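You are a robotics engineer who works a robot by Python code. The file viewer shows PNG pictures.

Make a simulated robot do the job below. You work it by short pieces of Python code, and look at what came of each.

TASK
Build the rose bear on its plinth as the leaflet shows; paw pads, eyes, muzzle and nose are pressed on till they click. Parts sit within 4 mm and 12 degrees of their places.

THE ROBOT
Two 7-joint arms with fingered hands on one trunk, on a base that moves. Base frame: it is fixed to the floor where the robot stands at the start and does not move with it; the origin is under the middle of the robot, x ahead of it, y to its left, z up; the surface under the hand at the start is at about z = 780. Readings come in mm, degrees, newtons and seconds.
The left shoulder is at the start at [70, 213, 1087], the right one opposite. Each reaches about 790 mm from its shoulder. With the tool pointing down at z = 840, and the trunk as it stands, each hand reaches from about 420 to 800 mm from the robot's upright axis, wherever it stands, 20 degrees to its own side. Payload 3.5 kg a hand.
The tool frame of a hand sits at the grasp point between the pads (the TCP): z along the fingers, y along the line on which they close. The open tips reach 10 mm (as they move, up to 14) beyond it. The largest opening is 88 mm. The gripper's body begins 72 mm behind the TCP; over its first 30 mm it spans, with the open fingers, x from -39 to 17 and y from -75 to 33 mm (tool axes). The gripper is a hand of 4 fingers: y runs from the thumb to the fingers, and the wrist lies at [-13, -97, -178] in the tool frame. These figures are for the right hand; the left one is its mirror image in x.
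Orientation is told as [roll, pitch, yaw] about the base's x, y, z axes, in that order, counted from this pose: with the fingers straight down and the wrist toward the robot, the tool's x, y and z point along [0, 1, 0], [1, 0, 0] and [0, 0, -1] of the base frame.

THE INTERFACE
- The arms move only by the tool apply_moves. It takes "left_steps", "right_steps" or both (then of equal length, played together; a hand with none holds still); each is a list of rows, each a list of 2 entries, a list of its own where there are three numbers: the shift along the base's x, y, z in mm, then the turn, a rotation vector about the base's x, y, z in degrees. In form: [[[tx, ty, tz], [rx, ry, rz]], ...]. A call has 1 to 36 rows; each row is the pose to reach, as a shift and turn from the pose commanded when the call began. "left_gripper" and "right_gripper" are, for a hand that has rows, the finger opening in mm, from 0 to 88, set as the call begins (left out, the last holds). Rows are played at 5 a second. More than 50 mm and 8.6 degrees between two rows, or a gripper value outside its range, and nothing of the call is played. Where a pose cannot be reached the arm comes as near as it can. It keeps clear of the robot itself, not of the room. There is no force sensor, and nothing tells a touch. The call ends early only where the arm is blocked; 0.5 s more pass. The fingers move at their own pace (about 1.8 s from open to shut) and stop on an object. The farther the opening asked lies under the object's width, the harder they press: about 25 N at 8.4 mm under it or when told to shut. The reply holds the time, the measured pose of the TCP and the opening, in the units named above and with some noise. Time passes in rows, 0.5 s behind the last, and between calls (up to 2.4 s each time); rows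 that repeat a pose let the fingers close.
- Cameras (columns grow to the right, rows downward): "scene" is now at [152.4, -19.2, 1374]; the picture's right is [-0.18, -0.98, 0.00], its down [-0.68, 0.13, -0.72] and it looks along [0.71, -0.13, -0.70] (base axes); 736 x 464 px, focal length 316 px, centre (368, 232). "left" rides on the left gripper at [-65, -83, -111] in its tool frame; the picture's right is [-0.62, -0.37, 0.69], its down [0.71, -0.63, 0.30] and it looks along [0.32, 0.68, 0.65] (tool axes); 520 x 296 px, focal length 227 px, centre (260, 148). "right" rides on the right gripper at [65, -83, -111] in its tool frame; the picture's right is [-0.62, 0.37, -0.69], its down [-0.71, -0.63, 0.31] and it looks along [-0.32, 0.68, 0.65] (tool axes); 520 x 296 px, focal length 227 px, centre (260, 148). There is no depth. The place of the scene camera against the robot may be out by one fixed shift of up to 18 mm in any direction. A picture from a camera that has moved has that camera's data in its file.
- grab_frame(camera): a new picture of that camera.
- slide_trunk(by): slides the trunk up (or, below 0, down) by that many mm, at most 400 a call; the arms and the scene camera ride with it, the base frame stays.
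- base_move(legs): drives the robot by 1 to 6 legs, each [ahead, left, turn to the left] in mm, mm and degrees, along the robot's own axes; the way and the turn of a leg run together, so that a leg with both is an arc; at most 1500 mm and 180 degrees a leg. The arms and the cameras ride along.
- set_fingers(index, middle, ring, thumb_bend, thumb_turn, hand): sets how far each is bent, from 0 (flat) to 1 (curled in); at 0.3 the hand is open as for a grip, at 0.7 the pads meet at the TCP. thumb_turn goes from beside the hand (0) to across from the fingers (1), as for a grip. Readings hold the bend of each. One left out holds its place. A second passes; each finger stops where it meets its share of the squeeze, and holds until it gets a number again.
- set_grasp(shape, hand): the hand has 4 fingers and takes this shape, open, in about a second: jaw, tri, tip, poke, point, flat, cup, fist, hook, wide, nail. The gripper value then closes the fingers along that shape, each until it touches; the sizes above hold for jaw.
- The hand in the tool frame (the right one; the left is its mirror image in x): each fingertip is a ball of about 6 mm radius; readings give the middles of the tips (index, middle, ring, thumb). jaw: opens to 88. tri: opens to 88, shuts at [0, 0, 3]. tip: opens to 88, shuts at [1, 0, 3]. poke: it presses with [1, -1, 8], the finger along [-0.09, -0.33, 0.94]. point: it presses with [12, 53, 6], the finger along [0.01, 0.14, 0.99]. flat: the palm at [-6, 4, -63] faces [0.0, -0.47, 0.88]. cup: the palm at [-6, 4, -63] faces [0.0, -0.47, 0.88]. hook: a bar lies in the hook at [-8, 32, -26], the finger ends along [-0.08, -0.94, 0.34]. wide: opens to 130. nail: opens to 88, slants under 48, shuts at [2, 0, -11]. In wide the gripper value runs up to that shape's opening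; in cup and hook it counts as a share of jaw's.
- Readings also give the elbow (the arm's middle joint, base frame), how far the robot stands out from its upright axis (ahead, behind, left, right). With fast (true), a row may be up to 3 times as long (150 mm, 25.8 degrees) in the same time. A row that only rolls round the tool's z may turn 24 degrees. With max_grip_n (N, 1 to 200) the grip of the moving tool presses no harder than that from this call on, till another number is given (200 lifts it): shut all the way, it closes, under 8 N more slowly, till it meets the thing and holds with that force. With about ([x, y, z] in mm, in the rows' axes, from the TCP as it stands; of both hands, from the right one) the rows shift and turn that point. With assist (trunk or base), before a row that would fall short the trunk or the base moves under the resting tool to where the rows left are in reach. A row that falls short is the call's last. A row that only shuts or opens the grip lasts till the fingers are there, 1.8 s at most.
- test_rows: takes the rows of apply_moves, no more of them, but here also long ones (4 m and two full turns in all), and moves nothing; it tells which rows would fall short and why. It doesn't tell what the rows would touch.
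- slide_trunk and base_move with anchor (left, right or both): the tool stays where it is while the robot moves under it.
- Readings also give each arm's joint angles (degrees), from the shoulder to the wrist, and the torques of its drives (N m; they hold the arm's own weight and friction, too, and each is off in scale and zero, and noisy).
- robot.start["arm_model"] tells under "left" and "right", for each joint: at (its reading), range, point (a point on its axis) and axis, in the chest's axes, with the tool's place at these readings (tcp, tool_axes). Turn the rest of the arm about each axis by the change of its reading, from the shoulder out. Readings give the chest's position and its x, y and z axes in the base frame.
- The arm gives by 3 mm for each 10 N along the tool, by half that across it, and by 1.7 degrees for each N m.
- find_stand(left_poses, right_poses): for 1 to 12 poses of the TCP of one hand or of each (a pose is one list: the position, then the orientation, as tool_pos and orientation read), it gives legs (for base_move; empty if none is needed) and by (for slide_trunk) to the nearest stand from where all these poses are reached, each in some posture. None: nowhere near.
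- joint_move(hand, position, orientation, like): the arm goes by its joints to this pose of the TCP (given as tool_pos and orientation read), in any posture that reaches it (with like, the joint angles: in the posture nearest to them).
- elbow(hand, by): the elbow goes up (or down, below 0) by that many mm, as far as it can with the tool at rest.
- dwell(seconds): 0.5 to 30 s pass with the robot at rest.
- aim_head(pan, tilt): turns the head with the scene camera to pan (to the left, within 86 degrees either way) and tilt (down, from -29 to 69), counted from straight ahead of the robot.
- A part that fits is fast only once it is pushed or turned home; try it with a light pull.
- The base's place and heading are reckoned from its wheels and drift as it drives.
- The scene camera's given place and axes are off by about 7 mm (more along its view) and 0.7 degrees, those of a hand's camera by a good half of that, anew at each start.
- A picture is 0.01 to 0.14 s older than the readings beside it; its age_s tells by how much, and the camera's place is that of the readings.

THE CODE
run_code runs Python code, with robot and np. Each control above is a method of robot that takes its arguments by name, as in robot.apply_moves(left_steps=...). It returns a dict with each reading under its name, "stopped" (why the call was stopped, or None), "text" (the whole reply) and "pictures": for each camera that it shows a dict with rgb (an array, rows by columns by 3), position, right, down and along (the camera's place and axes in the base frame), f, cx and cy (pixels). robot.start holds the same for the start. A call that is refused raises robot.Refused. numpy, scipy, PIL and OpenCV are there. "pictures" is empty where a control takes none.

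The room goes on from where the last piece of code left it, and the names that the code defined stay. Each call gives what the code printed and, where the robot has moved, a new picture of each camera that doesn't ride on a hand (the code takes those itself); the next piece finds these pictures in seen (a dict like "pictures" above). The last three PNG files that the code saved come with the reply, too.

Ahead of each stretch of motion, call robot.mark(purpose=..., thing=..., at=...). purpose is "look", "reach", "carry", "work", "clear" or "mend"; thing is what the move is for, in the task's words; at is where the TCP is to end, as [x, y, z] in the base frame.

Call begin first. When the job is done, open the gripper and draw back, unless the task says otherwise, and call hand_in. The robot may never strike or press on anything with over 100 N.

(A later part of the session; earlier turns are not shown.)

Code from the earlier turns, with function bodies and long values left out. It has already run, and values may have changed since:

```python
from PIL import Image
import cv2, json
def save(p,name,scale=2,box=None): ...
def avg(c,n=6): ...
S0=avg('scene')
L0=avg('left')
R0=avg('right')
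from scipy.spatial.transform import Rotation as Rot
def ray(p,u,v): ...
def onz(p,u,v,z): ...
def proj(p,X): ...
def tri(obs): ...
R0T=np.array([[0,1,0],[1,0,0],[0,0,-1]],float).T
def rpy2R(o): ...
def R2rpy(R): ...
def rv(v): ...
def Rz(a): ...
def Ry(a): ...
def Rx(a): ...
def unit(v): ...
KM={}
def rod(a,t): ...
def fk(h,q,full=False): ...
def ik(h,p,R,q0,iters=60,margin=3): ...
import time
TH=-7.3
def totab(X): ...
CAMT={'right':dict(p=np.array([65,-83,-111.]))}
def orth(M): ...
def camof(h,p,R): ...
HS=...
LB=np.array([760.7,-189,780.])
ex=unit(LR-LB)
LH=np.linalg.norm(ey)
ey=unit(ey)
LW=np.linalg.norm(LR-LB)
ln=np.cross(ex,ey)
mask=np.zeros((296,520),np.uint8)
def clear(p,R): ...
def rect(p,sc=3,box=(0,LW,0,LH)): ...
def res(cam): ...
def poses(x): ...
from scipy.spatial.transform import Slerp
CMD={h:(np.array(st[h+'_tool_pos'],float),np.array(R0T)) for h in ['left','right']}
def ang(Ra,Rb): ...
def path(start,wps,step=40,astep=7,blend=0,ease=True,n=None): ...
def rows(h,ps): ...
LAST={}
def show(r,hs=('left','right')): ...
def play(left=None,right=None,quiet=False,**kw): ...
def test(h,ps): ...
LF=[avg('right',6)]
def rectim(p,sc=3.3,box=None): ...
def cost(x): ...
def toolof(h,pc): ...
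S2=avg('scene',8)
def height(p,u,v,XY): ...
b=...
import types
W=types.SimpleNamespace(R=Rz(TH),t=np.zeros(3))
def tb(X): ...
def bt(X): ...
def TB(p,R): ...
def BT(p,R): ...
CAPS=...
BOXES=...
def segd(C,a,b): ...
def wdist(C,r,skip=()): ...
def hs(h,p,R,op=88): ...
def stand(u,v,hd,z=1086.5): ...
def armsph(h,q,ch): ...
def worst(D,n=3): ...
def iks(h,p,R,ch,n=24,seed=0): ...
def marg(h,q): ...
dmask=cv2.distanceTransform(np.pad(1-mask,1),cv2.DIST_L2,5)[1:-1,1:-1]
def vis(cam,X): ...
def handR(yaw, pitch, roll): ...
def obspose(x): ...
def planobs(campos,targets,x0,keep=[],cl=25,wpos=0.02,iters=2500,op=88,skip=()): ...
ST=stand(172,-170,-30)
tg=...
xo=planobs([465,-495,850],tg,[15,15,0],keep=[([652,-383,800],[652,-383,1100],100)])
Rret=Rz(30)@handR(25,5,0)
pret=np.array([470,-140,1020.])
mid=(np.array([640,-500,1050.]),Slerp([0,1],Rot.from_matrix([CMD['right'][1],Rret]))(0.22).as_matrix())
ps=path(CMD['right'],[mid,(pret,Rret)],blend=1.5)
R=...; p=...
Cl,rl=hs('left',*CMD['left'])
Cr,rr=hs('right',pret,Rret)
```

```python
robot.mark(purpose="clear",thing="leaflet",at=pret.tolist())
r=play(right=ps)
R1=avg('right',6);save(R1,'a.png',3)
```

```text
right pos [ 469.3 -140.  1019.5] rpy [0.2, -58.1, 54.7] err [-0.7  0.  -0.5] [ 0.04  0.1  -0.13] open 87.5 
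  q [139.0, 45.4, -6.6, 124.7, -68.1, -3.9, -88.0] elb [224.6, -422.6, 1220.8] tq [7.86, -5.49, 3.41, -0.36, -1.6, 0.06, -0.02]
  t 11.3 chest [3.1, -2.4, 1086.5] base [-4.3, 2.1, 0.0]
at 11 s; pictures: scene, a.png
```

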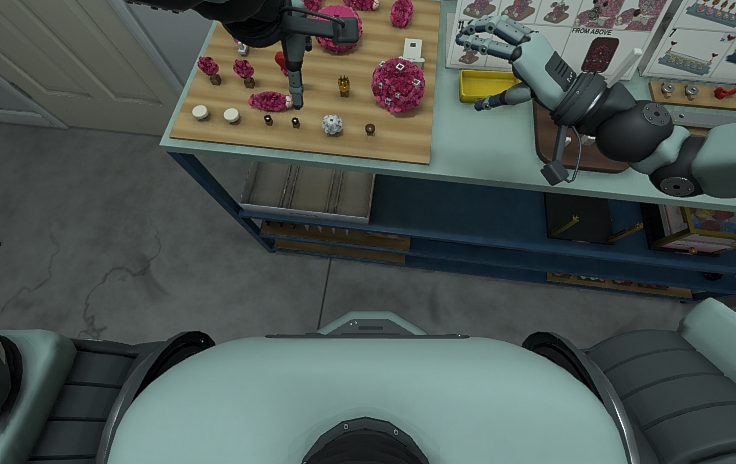

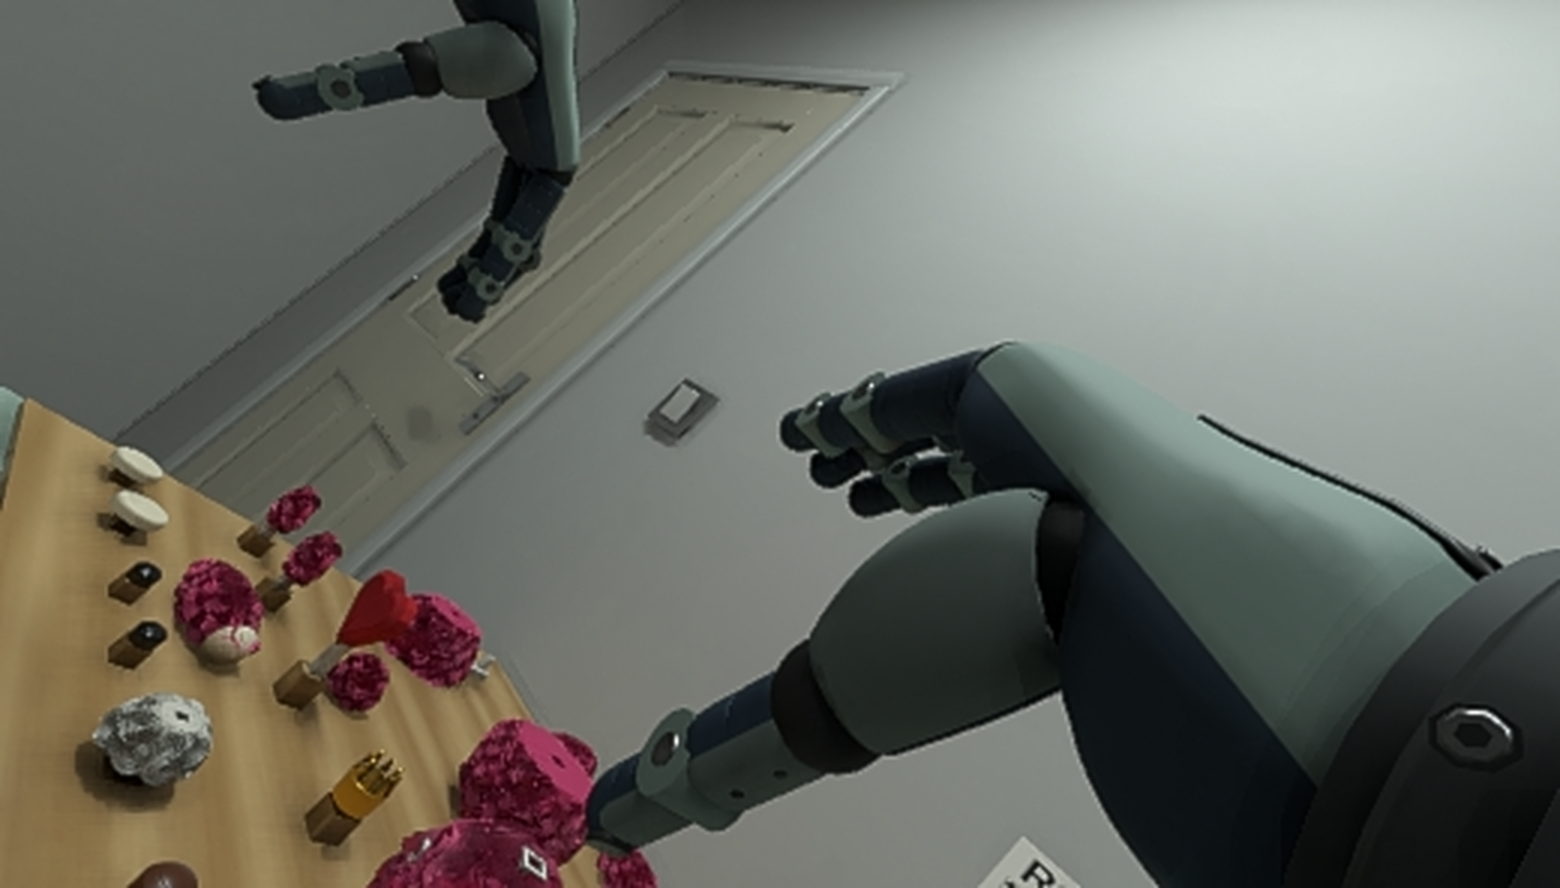

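```python
S3=avg('scene',4);L1=avg('left',6)
def arcleg(target_xy,heading):
    x,y,h=LAST['robot x, y, heading'];d=Rz(-h)@np.r_[np.array(target_xy[:2])-[x,y],0];th=heading-h
    s=np.sinc(np.radians(th)/2/np.pi);d=Rz(-th/2)@d/s;return [round(d[0],1),round(d[1],1),round(th,2)]
def drive(legs,**kw):
    x0,y0,h0=LAST['robot x, y, heading']
    r=robot.base_move(legs=legs,**kw);x1,y1,h1=r['robot x, y, heading'];Rr=Rz(h1-h0)
    for h in CMD:
        if kw.get('anchor') in (h,'both'): continue
        p,R=CMD[h];CMD[h]=(Rr@(p-[x0,y0,0])+[x1,y1,0],Rr@R)
    show(r);print(r['stands out']);return r
leg=arcleg(tb([172,-170,0]),TH-30);print(leg,tb([172,-170,0]))
robot.mark(purpose="reach",thing="belly (stand between parts board and plinth)",at=(tb([632,-318,1034])).round().tolist())
r=drive([leg])
```

```text
[np.float64(210.5), np.float64(-135.8), -37.3] [ 149.   -190.48    0.  ]
left pos [ 574.6 -402.  1033.6] rpy [0.1, 0.1, -37.0] err [-0.21  3.76 -0.8 ] [ 0.14  0.02 -0.1 ] open 87.8 
  q [168.9, 4.6, 32.4, 121.5, 27.3, -14.7, 12.5] elb [405.8, -109.5, 1370.9] tq [7.81, 3.0, 0.58, -4.69, 0.2, 0.47, 0.09]
right pos [ 445.4 -590.7 1018.9] rpy [0.1, -58.2, 17.6] err [-0.57  3.31 -1.1 ] [ 0.07 -0.05 -0.42] open 87.5 
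  q [139.0, 45.4, -6.6, 124.8, -68.1, -3.8, -88.0] elb [77.3, -671.4, 1219.6] tq [7.74, -6.39, 3.63, 0.01, -1.51, 0.23, -0.02]
  t 14.1 chest [155.8, -197.3, 1087.0] base [152.0, -195.6, -36.9]
[524.0, 265.0, 289.0, 501.0]
at 14 s; pictures: scene
```

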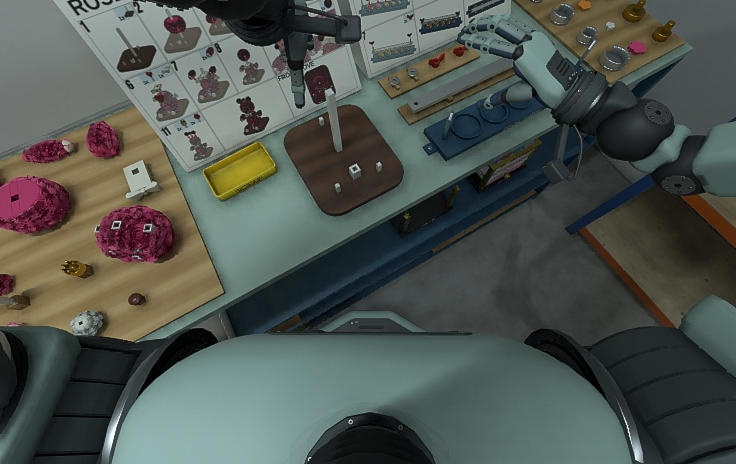

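```python
S4=avg('scene',6);L2=avg('left',6);R2=avg('right',6)
for h,pc in (('left',L2),('right',R2)):
    p,R=toolof(h,pc);print(h,p-np.array(LAST[h+'_tool_pos']));CMD[h]=(p,R)
robot.mark(purpose="look",thing="parts board and plinth",at=CMD['left'][0].round().tolist())
r=robot.aim_head(pan=42,tilt=54)
S5=avg('scene',6)
save(S5,'a.png',2.2);save(L2,'b.png',2.5);save(R2,'c.png',2.5)
```

```text
left [-1.14 -0.06  0.05]
right [-0.11  0.55  3.43]
at 16 s; pictures: scene, a.png, b.png, c.png
```

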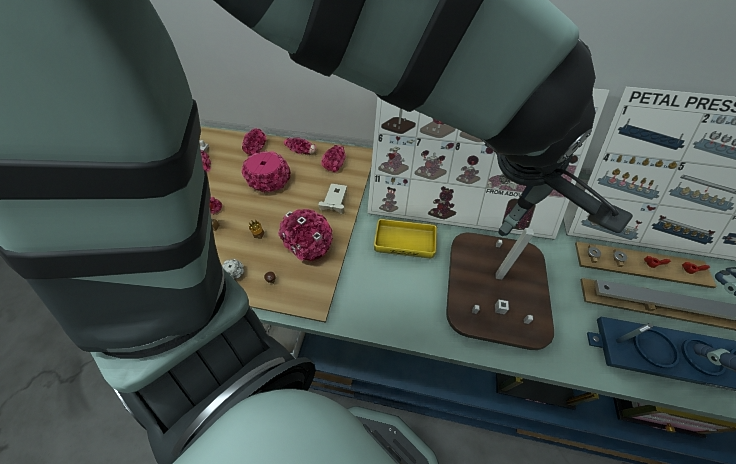

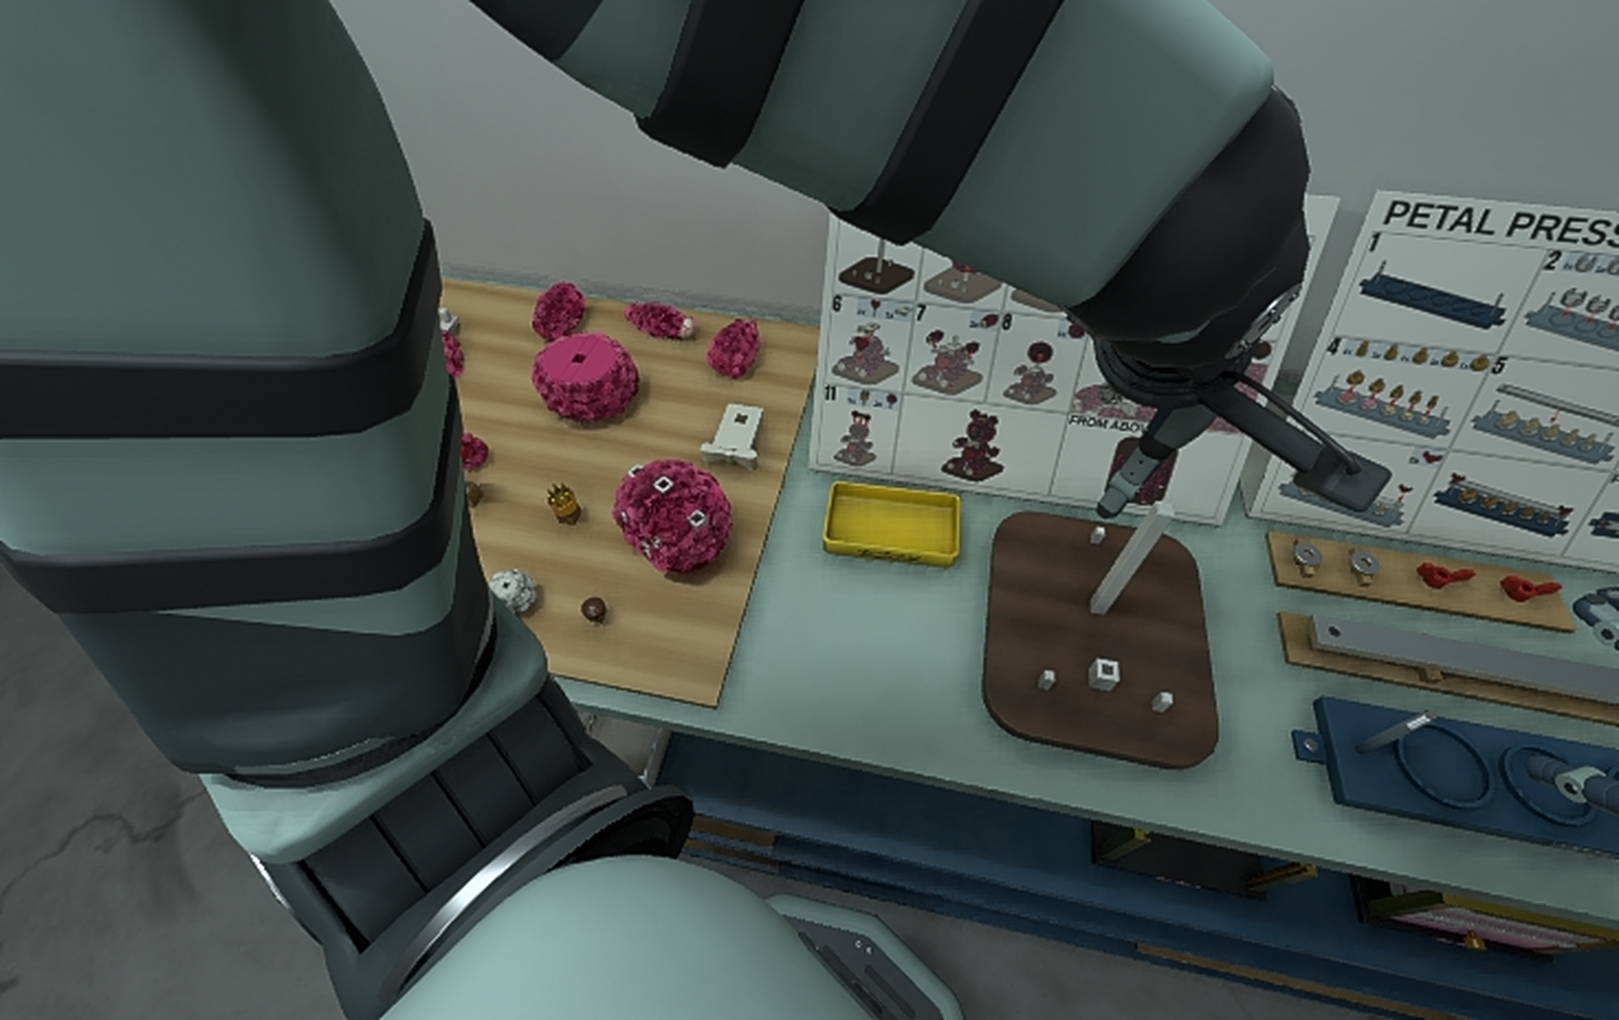

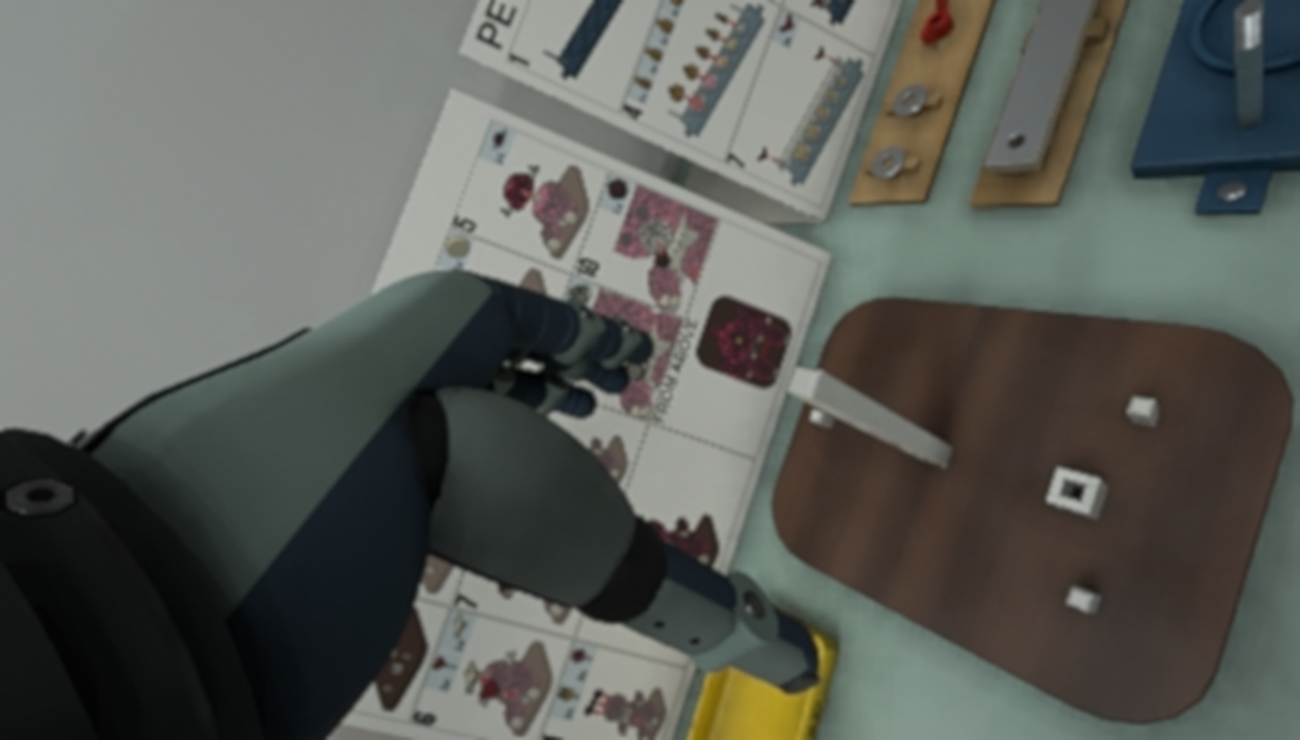

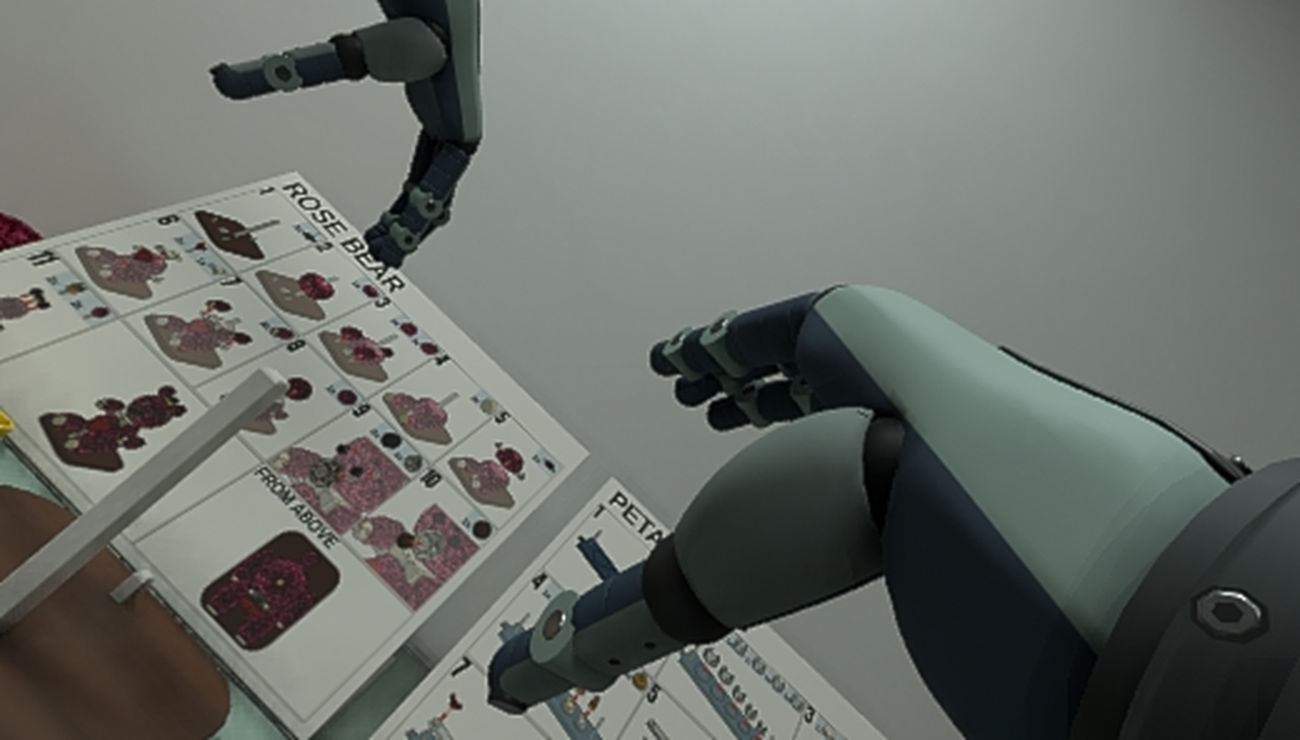

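```python
V={}
def addview(name,pc,cam,standi):
    d=dict(pc);d['cam']=cam;d['stand']=standi;d['name']=name;V[name]=d;return d
for n,pc,c,s in [('S0',S0,'scene',0),('S2',S2,'scene',0),('S3',S3,'scene',0),('L0',L0,'left',0),('R0',R0,'right',0),('F0',LF[0],'right',0),('F1',LF[1],'right',0),('F2',LF[2],'right',0),('R1',R1,'right',0),('S4',S4,'scene',1),('S5',S5,'scene',1),('L2',L2,'left',1),('R2',R2,'right',1)]: addview(n,pc,c,s)
HEAD={0:0.0,1:-36.9}
def gray(p): return cv2.cvtColor(p['rgb'],cv2.COLOR_RGB2GRAY).astype(np.float32)
SC=2.0;PAD=30
def leafgrid():
    a=np.arange(-PAD,LW+PAD,1/SC);b=np.arange(LH+PAD,-PAD,-1/SC);A,B=np.meshgrid(a,b);return LB+A[...,None]*ex+B[...,None]*ey
LG=leafgrid()
def rectg(p,H=None):
    uv=(proj(p,LG)-0.5).astype(np.float32)
    g=cv2.remap(gray(p),uv[...,0],uv[...,1],cv2.INTER_CUBIC,borderValue=0)
    return g,uv+0.5
ref,refuv=rectg(V['R2'])
def hp(g,s): 
    g=np.log(np.maximum(g,0)+25);return cv2.GaussianBlur(g,(0,0),s)-cv2.GaussianBlur(g,(0,0),14)
pts=cv2.goodFeaturesToTrack(cv2.GaussianBlur(ref,(0,0),3),260,0.03,22,blockSize=15)[:,0].astype(int)
pts=[q for q in pts if (PAD+6)*SC<q[0]<(PAD+LW-6)*SC and (PAD+6)*SC<q[1]<(PAD+LH-6)*SC]
def subpix(m):
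    _,mx,_,(x,y)=cv2.minMaxLoc(m)
    if x in(0,m.shape[1]-1) or y in (0,m.shape[0]-1): return None,0
    dx=(m[y,x-1]-m[y,x+1])/(2*(m[y,x-1]-2*mx+m[y,x+1]));dy=(m[y-1,x]-m[y+1,x])/(2*(m[y-1,x]-2*mx+m[y+1,x]))
    return np.array([x+dx,y+dy]),mx
OBS=[]  # (landmark, view, u, v, sigma)
def matchleaf(n):
    g,uv=rectg(V[n]);s=2.2 if V[n]['cam']!='right' else 1.2
    A=hp(ref,s+0.6);B=hp(g,1.0 if V[n]['cam']!='right' else 1.8);w=26;sr=30;src=[];dst=[]
    for q in pts:
        if min(q)-w-sr<0 or q[0]+w+sr>=g.shape[1] or q[1]+w+sr>=g.shape[0]: continue
        if (g[q[1]-w:q[1]+w+1,q[0]-w:q[0]+w+1]==0).any(): continue
        d,mx=subpix(cv2.matchTemplate(B[q[1]-w-sr:q[1]+w+sr+1,q[0]-w-sr:q[0]+w+sr+1],A[q[1]-w:q[1]+w+1,q[0]-w:q[0]+w+1],cv2.TM_CCOEFF_NORMED))
        if mx>0.86: src.append(q);dst.append(q+d-sr)
    if len(src)<6: print(n,'few',len(src));return
    src=np.array(src,float);dst=np.array(dst);H,inl=cv2.findHomography(src,dst,cv2.RANSAC,1.6);inl=inl[:,0]>0
    print(n,len(src),inl.sum(),(dst-src)[inl].mean(0)/SC)
    for q,d in zip(src[inl],dst[inl]):
        u=cv2.getRectSubPix(np.ascontiguousarray(uv[...,0]),(1,1),tuple(map(float,d)))[0,0];v=cv2.getRectSubPix(np.ascontiguousarray(uv[...,1]),(1,1),tuple(map(float,d)))[0,0]
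        OBS.append(('lf%d_%d'%tuple(q),n,float(u),float(v),0.35))
for n in ['S0','S2','R0','F0','F1','F2','S4','S5','L2']: matchleaf(n)
used={o[0] for o in OBS}
for q in pts:
    k='lf%d_%d'%tuple(q)
    if k in used: OBS.append((k,'R2',*map(float,refuv[q[1],q[0]]),0.35))
print(len(used),len(OBS))
def montage(items,name,half=14,sc=7,cols=7):
    T=[]
    for lab,p,u,v in items:
        M=np.array([[1/sc,0,u-half-0.5+0.5/sc],[0,1/sc,v-half-0.5+0.5/sc]]);n=2*half*sc
        t=cv2.warpAffine(p['rgb'],M,(n,n),flags=cv2.INTER_CUBIC|cv2.WARP_INVERSE_MAP);c=n//2
        t=np.clip(t.astype(float)*1.25,0,255).astype(np.uint8)
        for a,b in (((c-22,c),(c-8,c)),((c+8,c),(c+22,c)),((c,c-22),(c,c-8)),((c,c+8),(c,c+22))): cv2.line(t,a,b,(0,255,0),1)
        t[c-1:c+1,c-1:c+1]=(0,255,0)
        cv2.putText(t,lab,(2,13),cv2.FONT_HERSHEY_SIMPLEX,0.45,(255,255,0),1,cv2.LINE_AA);t[0]=255;t[:,0]=255;T.append(t)
    while len(T)%cols:T.append(np.zeros_like(T[0]))
    Image.fromarray(np.vstack([np.hstack(T[i:i+cols]) for i in range(0,len(T),cols)])).save(name)
```

```text
S0 few 3
S2 few 0
R0 few 1
F0 few 1
F1 few 3
F2 22 21 [13.55  8.13]
S4 12 11 [13.77  8.97]
S5 45 45 [12.44  3.4 ]
L2 80 71 [10.82  6.96]
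130 278
at 16 s; pictures: none, as the robot has not moved
```

```python
PAD=60;LG=leafgrid();ref,refuv=rectg(V['R2'])
pts=cv2.goodFeaturesToTrack(cv2.GaussianBlur(ref,(0,0),3),330,0.02,22,blockSize=15)[:,0].astype(int)
pts=[q for q in pts if (PAD-6)*SC<q[0]<(PAD+LW-18)*SC and (PAD+6)*SC<q[1]<(PAD+LH-12)*SC]
OBS=[]
def matchleaf(n,sr=60):
    g,uv=rectg(V[n]);sharp=V[n]['name'] in('F0','F1','F2')
    A=hp(ref,1.2 if sharp else 2.6);B=hp(g,1.8 if sharp else 1.0);w=26;src=[];dst=[]
    for q in pts:
        if min(q)-w-sr<0 or q[0]+w+sr>=g.shape[1] or q[1]+w+sr>=g.shape[0]: continue
        if (ref[q[1]-w:q[1]+w+1,q[0]-w:q[0]+w+1]==0).any(): continue
        d,mx=subpix(cv2.matchTemplate(B[q[1]-w-sr:q[1]+w+sr+1,q[0]-w-sr:q[0]+w+sr+1],A[q[1]-w:q[1]+w+1,q[0]-w:q[0]+w+1],cv2.TM_CCOEFF_NORMED))
        if mx>0.84: src.append(q);dst.append(q+d-sr)
    if len(src)<6: print(n,'few',len(src));return
    src=np.array(src,float);dst=np.array(dst);H,inl=cv2.findHomography(src,dst,cv2.RANSAC,1.6);inl=inl[:,0]>0
    print(n,len(src),inl.sum(),(dst-src)[inl].mean(0)/SC)
    for q,d in zip(src[inl],dst[inl]):
        u=cv2.getRectSubPix(np.ascontiguousarray(uv[...,0]),(1,1),tuple(map(float,d)))[0,0];v=cv2.getRectSubPix(np.ascontiguousarray(uv[...,1]),(1,1),tuple(map(float,d)))[0,0]
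        OBS.append(('lf%d_%d'%tuple(q),n,float(u),float(v),0.35))
for n in ['S0','S2','R0','F0','F1','F2','S4','S5','L2']: matchleaf(n)
used={o[0] for o in OBS}
for q in pts:
    k='lf%d_%d'%tuple(q)
    if k in used: OBS.append((k,'R2',*map(float,refuv[q[1],q[0]]),0.35))
print(len(used),len(OBS))
# rough manual clicks
MAN={
'bellyhole':dict(S0=(288.6,202.2),L0=(263.3,76.3),R1=(185.8,254),S4=(15.5,198.5),S5=(263.2,162.7)),
'headtop':dict(S0=(348,236.2),S2=(399.8,67),L0=(356.8,44),R0=(102.5,13.2),S4=(116.5,225.5),S5=(301.4,220.2),R1=(178,287)),
'headR':dict(S0=(364.7,246.6),S2=(416.4,82.2),L0=(391,35.3),R0=(105.5,47),S4=(148.5,228),S5=(317,235.6)),
'bowhole':dict(S0=(357.4,214.7),S2=(413,44.8),L0=(338.7,23.5),R0=(173,39),S4=(136.5,172),S5=(336.8,190)),
'muzhole':dict(S0=(290.4,290),S2=(331.4,120.5),L0=(338.8,157.4),R1=(61,238.5),S4=(81.5,321),S5=(230,265.5)),
'nose':dict(S0=(328.3,292.4),S2=(370,128.7),L0=(386.5,127.3),S4=(136,298.5),S5=(269.8,276.7)),
'pad1':dict(S0=(154.8,300.2),S2=(200,112),R1=(46,154.5)),
'pad2':dict(S0=(188.1,298.3),S2=(231.3,115),R1=(47.5,169.8)),
'eye1':dict(S0=(226,297.2),S2=(268,118.6),L0=(284,204.5),R1=(49,192)),
'eye2':dict(S2=(295.2,121.4),L0=(307.5,187),R1=(50.5,211.7)),
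'sock':dict(S0=(526.2,270),S2=(592.1,135.5),S4=(355.2,170),S5=(503,304.3),L2=(429.4,196.3)),
'pegL':dict(S0=(508.1,275.7),S2=(569.1,138.6),S4=(337.8,185.5),S5=(476.8,306.5),L2=(433,240),R0=(199,247)),
'pegR':dict(S0=(549.2,273.9),S2=(616.7,142.9),S4=(379.8,164),S5=(530.3,316.5),L2=(456.4,163.6),R0=(232.5,284)),
'pegT':dict(S0=(502.8,227),S2=(582.6,82.2),S4=(321,117.8),S5=(499.6,241.2),R2=(59,230.5),R0=(258,201)),
'posttop':dict(S0=(534,204.6),S2=(637.5,50.8),S4=(330,92),S5=(529,231),L2=(320,152),R2=(110,151)),
'barhole':dict(S0=(590,243.7),S4=(415.5,106.5),S5=(606.8,287),L2=(406.5,56)),
'screw':dict(S0=(597.5,281.8),S2=(669,161),S4=(429.5,149),S5=(595,338.5),L2=(492.5,76.5)),
'boardFR':dict(S0=(389.6,318.2),S2=(429,163.6),R0=(12.5,145),S4=(224,293),S5=(326.4,320.5)),
}
def showman(keys,name):
    montage([(k+' '+n,V[n],*uv) for k in keys for n,uv in MAN[k].items()],name,half=10,sc=9,cols=8)
ks=list(MAN);showman(ks[:6],'a.png');showman(ks[6:13],'b.png');showman(ks[13:],'c.png')
```

```text
S0 105 102 [27.99  2.89]
S2 72 64 [24.98  5.  ]
R0 118 115 [19.61  8.06]
F0 77 72 [24.57  7.49]
F1 81 77 [18.82  7.97]
F2 91 86 [16.27  7.32]
S4 100 94 [17.33 10.96]
S5 87 85 [13.8   4.01]
L2 96 78 [10.99  7.15]
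222 995
at 16 s; pictures: a.png, b.png, c.png
```

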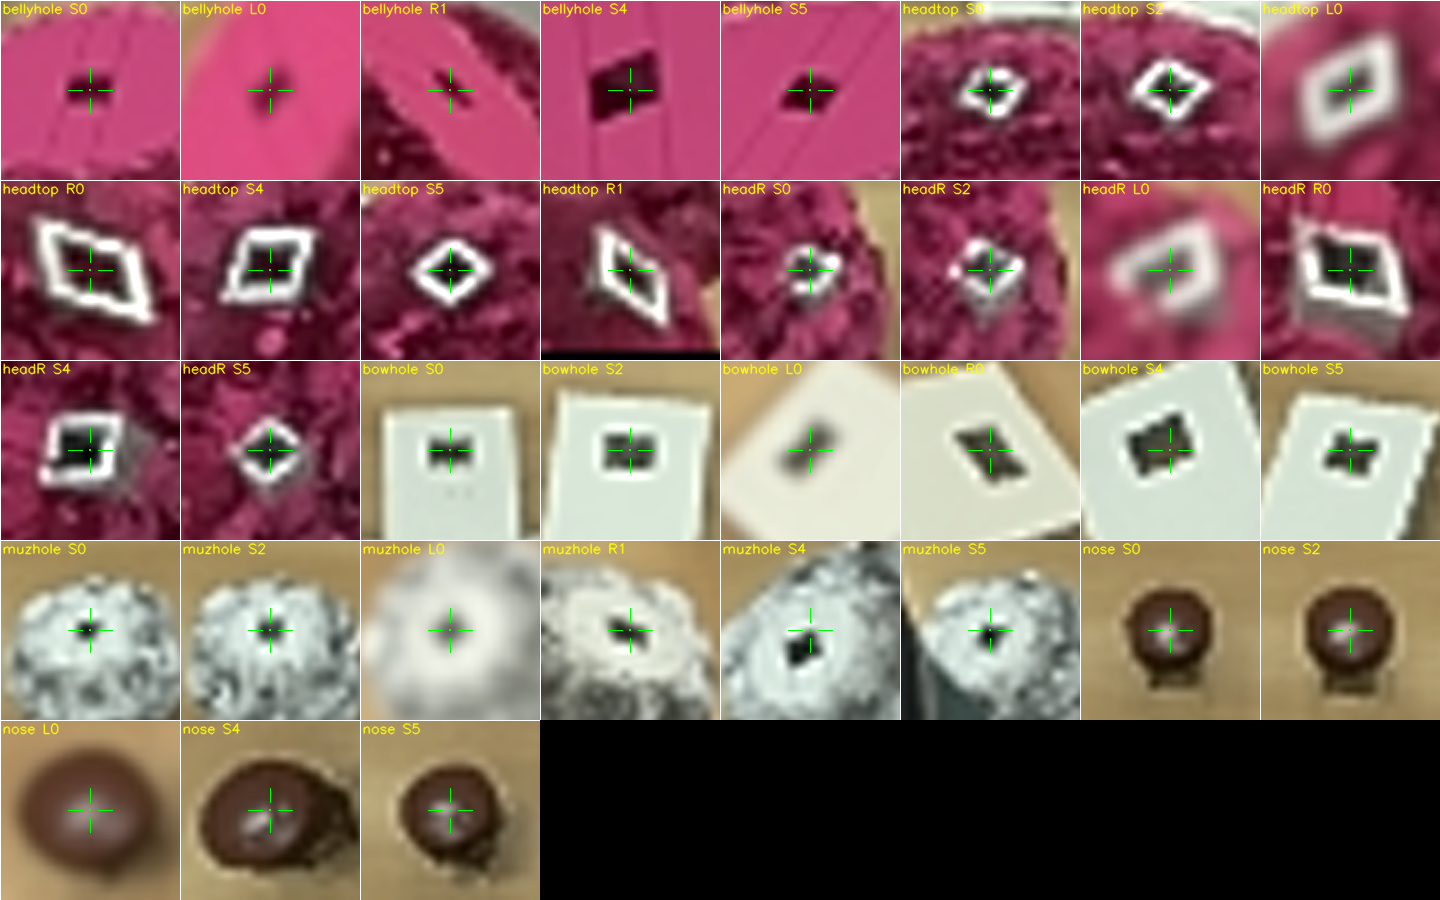

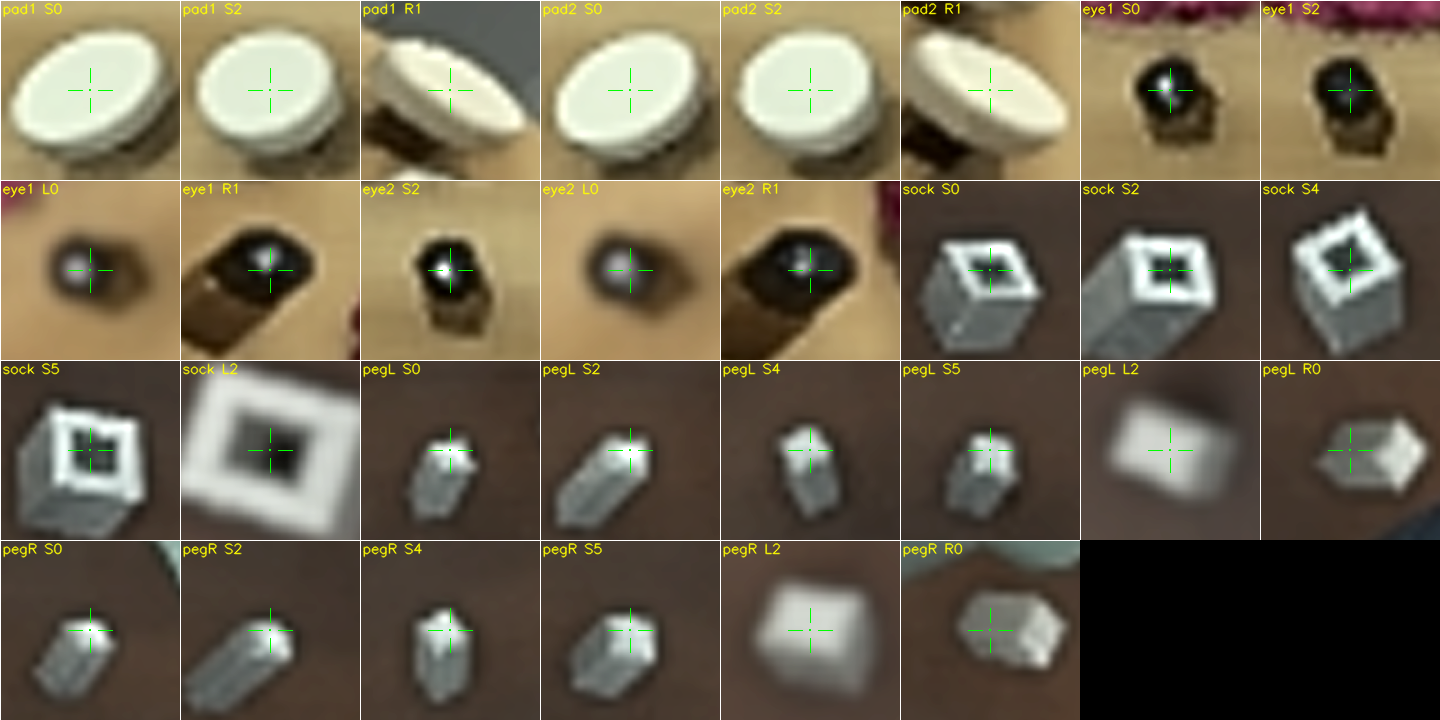

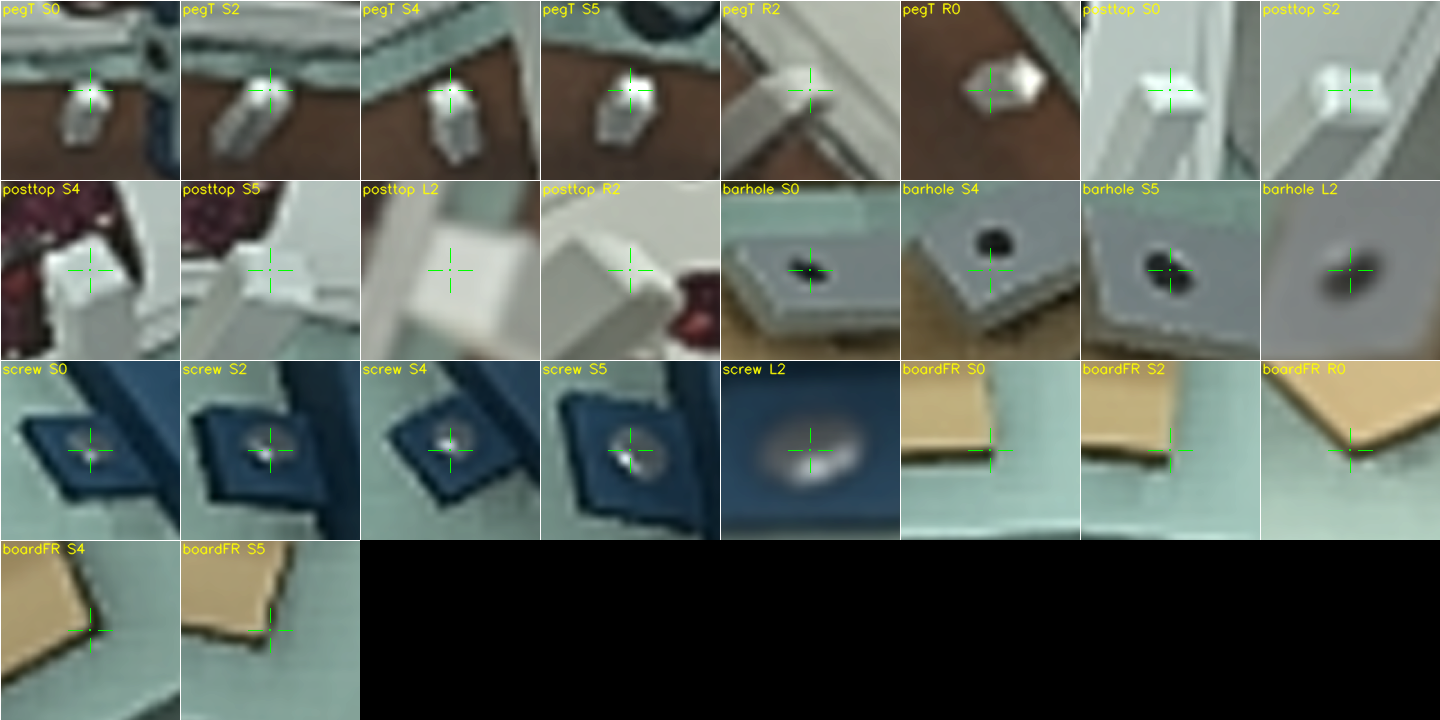

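```python
def fix(k,sc=9,**d):
    for n,(a,b) in d.items(): u,v=MAN[k][n];MAN[k][n]=(u+a/sc,v+b/sc)
fix('bellyhole',L0=(1,-1),R1=(3,0),S4=(-6,-4),S5=(-1,2));fix('headtop',S0=(1,0),S2=(0,-2),L0=(0,-1),R0=(3,0),S4=(-2,-4),S5=(1,0),R1=(1,4))
fix('headR',S0=(2,-1),S2=(-3,-3),L0=(-3,-3),R0=(0,-4),S4=(-6,-2),S5=(-1,0));fix('bowhole',S0=(0,1),S2=(-1,1),L0=(-2,-1),R0=(0,4),S4=(-10,-5),S5=(0,3))
fix('muzhole',S0=(-2,0),S2=(1,0),L0=(-1,1),R1=(-3,3),S4=(-9,19),S5=(1,7));fix('nose',S2=(-1,0),L0=(-2,0),S4=(-5,3),S5=(-1,3))
fix('pad1',S0=(-4,-4),S2=(-6,-6),R1=(1,-5));fix('pad2',S0=(-4,-2),S2=(-5,-6),R1=(1,-5))
fix('eye1',S0=(-5,-4),S2=(-8,-1),L0=(-7,0),R1=(-5,-3));fix('eye2',S2=(-4,-2),L0=(-6,-2),R1=(-10,1))
fix('sock',S2=(-1,0),S4=(-4,-11),S5=(4,4),L2=(-1,-1))
fix('pegL',S0=(1,1),S2=(-2,0),S4=(-1,-3),S5=(3,1),L2=(-12,-6),R0=(52,4));fix('pegR',S0=(0,2),S2=(1,4),S4=(-7,-2),S5=(5,3),L2=(-2,-6),R0=(54,2))
fix('pegT',S0=(1,1),S2=(-1,-1),S4=(-1,-1),S5=(4,1),R2=(2,-3),R0=(36,-11));fix('posttop',S0=(1,1),S2=(-1,1),S4=(-3,1),L2=(8,8),R2=(-2,-8))
fix('barhole',S0=(-2,0),S4=(4,-26),S5=(-1,3),L2=(0,3));fix('screw',S0=(0,-4),S2=(2,-8),S4=(4,-10),S5=(6,1),L2=(0,-2));fix('boardFR',S0=(4,0),S2=(-2,2),R0=(2,-2),S4=(4,-2),S5=(-6,8))
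from scipy.sparse import lil_matrix
CAL=dict(left=np.zeros(6),right=np.zeros(6),scene=np.zeros(6),shift=np.zeros(3),stand={0:np.zeros(3),1:np.zeros(3)},view={})
REFST=1
def corr(p,C=None,useview=True):
    C=C or CAL;M=orth(np.array([p['right'],p['down'],p['along']]).T);c=C[p['cam']]
    pos=np.array(p['position'])+M@c[:3];M=M@rv(c[3:])
    if p['cam']=='scene': pos=pos+Rz(HEAD[p['stand']])@C['shift']
    if useview and p.get('name') in C['view']:
        w=C['view'][p['name']];pos=pos+w[:3];M=rv(w[3:])@M
    s=C['stand'][p['stand']];piv=np.array([600,-200,0.]);pos=Rz(s[2])@(pos-piv)+piv+[s[0],s[1],0];M=Rz(s[2])@M
    d=dict(p);d.update(position=pos,right=M[:,0],down=M[:,1],along=M[:,2]);return d
LM={}
def BA(verbose=True,vs=(0.35,0.05)):
    obs=OBS+[(k,n,uv[0],uv[1],uv[2] if len(uv)>2 else 0.4) for k in MAN for n,uv in MAN[k].items()]
    names=sorted({o[0] for o in obs});vn=sorted({o[1] for o in obs});li={k:i for i,k in enumerate(names)}
    sts=[s for s in CAL['stand'] if s!=REFST]
    cams={n:corr(V[n]) for n in vn}
    X0=np.array([LM[k] if k in LM else tri([(cams[o[1]],o[2],o[3]) for o in obs if o[0]==k])[0] for k in names])
    isl=np.array([k.startswith('lf') for k in names]);c0=X0[isl].mean(0)
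    ng=21+3*len(sts)+3;nv=6*len(vn)
    def unpack(x):
        C=dict(left=x[0:6],right=x[6:12],scene=x[12:18],shift=x[18:21],stand={REFST:np.zeros(3),**{s:x[21+3*i:24+3*i] for i,s in enumerate(sts)}},view={n:x[ng+6*i:ng+6*i+6] for i,n in enumerate(vn)})
        return C,x[ng-3:ng],x[ng+nv:].reshape(-1,3)
    by={n:[o for o in obs if o[1]==n] for n in vn}
    idx={n:np.array([li[o[0]] for o in by[n]]) for n in vn};uv={n:np.array([o[2:4] for o in by[n]]) for n in vn};sg={n:np.array([o[4] for o in by[n]])[:,None] for n in vn}
    pri=np.r_[[3]*3,[.35]*3,[3]*3,[.35]*3,4,4,7,[.6]*3,[9]*3,[10,10,1.5]*len(sts),[1e3]*3,([vs[0]]*3+[vs[1]]*3)*len(vn)]
    def f(x,raw=False):
        C,pl,X=unpack(x);out=[]
        for n in vn:
            e=(proj(corr(V[n],C),X[idx[n]])-uv[n])/sg[n]
            if not raw:
                m=np.linalg.norm(e,axis=1,keepdims=True);e=e*np.sqrt(2*(np.sqrt(1+m**2/4)-1)*4/(m**2+1e-12))
            out.append(e.ravel())
        if raw: return out
        D=X[isl]-c0
        return np.concatenate(out+[(D@ln-pl[0]-pl[1]*(D@ex)/100-pl[2]*(D@ey)/100)/0.1,x[:ng+nv]/pri])
    x=np.r_[CAL['left'],CAL['right'],CAL['scene'],CAL['shift'],np.ravel([CAL['stand'][s] for s in sts]),0,0,0,np.ravel([CAL['view'].get(n,np.zeros(6)) for n in vn]),X0.ravel()]
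    rowlm=np.r_[np.concatenate([np.repeat(idx[n],2) for n in vn]),np.where(isl)[0]];nr=len(rowlm)
    for it in range(12):
        r0=f(x);J=np.zeros((len(r0),len(x)))
        for j in range(ng+nv):
            y=x.copy();y[j]+=1e-3;J[:,j]=(f(y)-r0)/1e-3
        for a in range(3):
            y=x.copy();y[ng+nv+a::3]+=1e-3;J[np.arange(nr),ng+nv+3*rowlm+a]=((f(y)-r0)/1e-3)[:nr]
        Hh=J.T@J;dx=-np.linalg.solve(Hh+1e-6*np.eye(len(x)),J.T@r0);x=x+dx
        if np.abs(dx).max()<0.03:break
    C,pl,X=unpack(x);CAL.update(C);LM.update({k:X[i] for k,i in li.items()});sd=np.sqrt(np.diag(np.linalg.inv(Hh)))
    if verbose:
        print('it',it,'cost',(f(x)**2).sum(),len(r0))
        for k,a in (('left',0),('right',6),('scene',12),('shift',18)): print(k,C[k],'sd',sd[a:a+len(C[k])])
        print(C['stand'])
        for n,e in zip(vn,f(x,True)):
            e=e.reshape(-1,2)*sg[n];print(n,len(e),'rms',np.sqrt((e**2).mean()).round(2),C['view'][n],[(o[0],ee.round(1).tolist()) for o,ee in zip(by[n],e) if np.abs(ee).max()>1 and not o[0].startswith('lf')])
        for k in MAN: print(k,bt(LM[k]),sd[ng+nv+3*li[k]:][:3])
t=time.time();BA();print(time.time()-t)
```

```text
it 5 cost 186.3133338641236 2493
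left [-3.07 -1.22 -3.58 -0.52 -0.33  0.15] sd [1.   1.32 0.83 0.09 0.12 0.07]
right [ 2.14 -2.2  -2.34 -0.04  0.31  0.11] sd [1.1  0.75 0.49 0.07 0.06 0.06]
scene [  3.5    0.09 -12.56   0.03  -0.68  -0.02] sd [1.   1.1  1.49 0.08 0.06 0.06]
shift [ 1.59  0.56 -4.12] sd [1.27 1.34 1.91]
{1: array([0., 0., 0.]), 0: array([0.69, 4.67, 0.79])}
F0 72 rms 0.11 [ 0.42 -0.06 -0.18  0.01 -0.02 -0.  ] []
F1 77 rms 0.1 [-0.17  0.26  0.24 -0.02  0.02  0.04] []
F2 86 rms 0.08 [-0.25 -0.04 -0.23  0.04  0.   -0.02] []
L0 8 rms 0.19 [-0.07  0.16 -0.14  0.03  0.03 -0.  ] []
L2 84 rms 0.15 [-0.05 -0.16  0.2  -0.03 -0.01  0.01] []
R0 122 rms 0.08 [ 0.11 -0.13  0.09 -0.04 -0.03 -0.01] []
R1 7 rms 0.15 [-0.17  0.1   0.05  0.01  0.    0.03] []
R2 224 rms 0.07 [-0.02 -0.14 -0.03 -0.02  0.01 -0.02] []
S0 119 rms 0.09 [-0.09 -0.05 -0.04  0.01  0.02 -0.02] []
S2 80 rms 0.09 [ 0.22 -0.24 -0.   -0.02 -0.04 -0.01] []
S4 108 rms 0.12 [ 0.06  0.33  0.02  0.06 -0.01  0.03] []
S5 99 rms 0.1 [ 0.01 -0.03  0.02 -0.02 -0.    0.  ] []
bellyhole [811.38 187.77 852.74] [1.97 2.08 1.5 ]
headtop [645.68  26.5  881.45] [1.17 1.67 1.09]
headR [625.95  -9.44 867.63] [1.2  1.62 1.26]
bowhole [801.12   6.56 809.13] [1.83 1.74 1.64]
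muzhole [549.71 153.05 820.09] [1.22 1.88 1.29]
nose [550.48  72.86 806.39] [1.31 1.74 1.66]
pad1 [543.99 442.28 809.25] [1.83 2.57 1.76]
pad2 [546.22 373.11 808.54] [1.7  2.38 1.64]
eye1 [548.17 293.95 805.96] [1.54 2.19 1.54]
eye2 [548.62 233.19 806.26] [1.46 2.12 1.48]
sock [ 581.76 -370.47  820.75] [0.84 1.21 1.47]
pegL [ 567.44 -324.85  820.48] [0.8  1.23 1.37]
pegR [ 567.98 -415.83  821.68] [0.8  1.21 1.45]
pegT [ 728.04 -369.41  815.7 ] [1.1  1.26 1.2 ]
posttop [ 651.27 -369.16  952.72] [0.89 1.2  1.01]
barhole [ 664.44 -564.77  811.33] [1.52 2.19 2.74]
screw [ 565.99 -538.61  791.26] [0.84 1.33 1.7 ]
boardFR [492.54 -57.62 788.92] [1.   1.54 1.61]
1.998304843902588
at 16 s; pictures: none, as the robot has not moved
```

```python
OBS=[(o[0],o[1],o[2],o[3],0.2) for o in OBS]
for k in MAN:
    for n in MAN[k]: MAN[k][n]=(*MAN[k][n][:2],0.3)
BA(False)
d=LM['pegT']-LM['sock'];e=LM['pegL']-LM['pegR'];print(np.degrees(np.arctan2(d[1],d[0])),np.degrees(np.arctan2(e[1],e[0]))-90)
TH=-6.9;W.R=Rz(TH)
for k in MAN: print(k,bt(LM[k]))
def camT(p):
    c=corr(p);d=dict(c);d['position']=bt(c['position'])
    for k in('right','down','along'): d[k]=W.R.T@c[k]
    return d
def plane(p,c,e1,e2,half=60,n=480,grid=10,lab='',gain=1.2,marks=()):
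    """picture p resampled on the plane through c (table frame); e1 to the right, e2 up"""
    cam=camT(p) if 'cam' in p and not p.get('T') else p;s=(np.arange(n)+0.5-n/2)*2*half/n;A,B=np.meshgrid(s,-s)
    X=np.asarray(c,float)+A[...,None]*np.asarray(e1,float)+B[...,None]*np.asarray(e2,float);uv=(proj(cam,X)-0.5).astype(np.float32)
    t=np.clip(cv2.remap(p['rgb'],uv[...,0],uv[...,1],cv2.INTER_CUBIC).astype(float)*gain,0,255).astype(np.uint8);k=n/2/half
    for a in np.arange(-(half//grid)*grid,half+.1,grid):
        for b in np.arange(-(half//grid)*grid,half+.1,grid):
            x,y=int(n/2+a*k),int(n/2-b*k);L=6 if a==0 and b==0 else 1;col=(0,255,0) if a==0 or b==0 else (0,255,255)
            cv2.line(t,(x-L,y),(x+L,y),col,1);cv2.line(t,(x,y-L),(x,y+L),col,1)
    for poly,col in marks:
        q=np.array([[n/2+a*k,n/2-b*k] for a,b in poly]);cv2.polylines(t,[((q-0.5)*16).astype(np.int32)],True,col,1,cv2.LINE_AA,4)
    cv2.putText(t,lab or p.get('name',''),(3,15),cv2.FONT_HERSHEY_SIMPLEX,0.55,(255,255,0),1,cv2.LINE_AA);t[0]=255;t[:,0]=255;return t
def top(p,c,**k): return plane(p,c,[0,-1,0],[1,0,0],**k)
def side(p,c,**k):
    cam=camT(p) if 'cam' in p and not p.get('T') else p;d=np.asarray(c,float)-cam['position'];e1=unit(np.cross(d,[0,0,1]));return plane(p,c,e1,[0,0,1],**k)
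def face(p,c,**k):
    cam=camT(p) if 'cam' in p and not p.get('T') else p;d=np.asarray(c,float)-cam['position'];e1=unit(np.cross(d,[0,0,1]));return plane(p,c,e1,unit(np.cross(e1,d)),**k)
def sheet(T,name,cols=3):
    T=list(T)
    while len(T)%cols:T.append(np.zeros_like(T[0]))
    Image.fromarray(np.vstack([np.hstack(T[i:i+cols]) for i in range(0,len(T),cols)])).save(name)
bh=bt(LM['bellyhole'])
sheet([top(V[n],bh,half=45) for n in('S0','S4','S5')]+[face(V[n],bh-[0,0,27],half=70) for n in('S0','S5','R1')],'a.png')
sheet([top(V['L2'],bt(LM['posttop'])-[0,0,2],half=15,grid=5),top(V['S4'],bt(LM['posttop'])-[0,0,2],half=15,grid=5),side(V['R2'],bt(LM['posttop']),half=15,grid=5),top(V['L2'],bt(LM['sock']),half=15,grid=5),top(V['S4'],bh,half=15,grid=5),top(V['R0'],bt(LM['bowhole']),half=15,grid=5)],'b.png')
```

```text
-6.869759448652607 -6.939976607493534
bellyhole [812.56 182.1  853.03]
headtop [645.8   22.   881.65]
headR [625.85 -13.79 867.79]
bowhole [801.24   1.03 809.26]
muzhole [550.64 149.14 820.38]
nose [550.95  69.01 806.55]
pad1 [546.69 438.15 809.85]
pad2 [548.47 369.03 809.08]
eye1 [549.95 289.96 806.42]
eye2 [550.   229.24 806.67]
sock [ 579.25 -374.54  820.83]
pegL [ 565.22 -328.81  820.59]
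pegR [ 565.16 -419.81  821.75]
pegT [ 725.56 -374.46  815.83]
posttop [ 648.75 -373.7   952.84]
barhole [ 660.65 -569.47  811.35]
screw [ 562.33 -542.57  791.33]
boardFR [492.13 -61.08 789.11]
at 16 s; pictures: a.png, b.png
```

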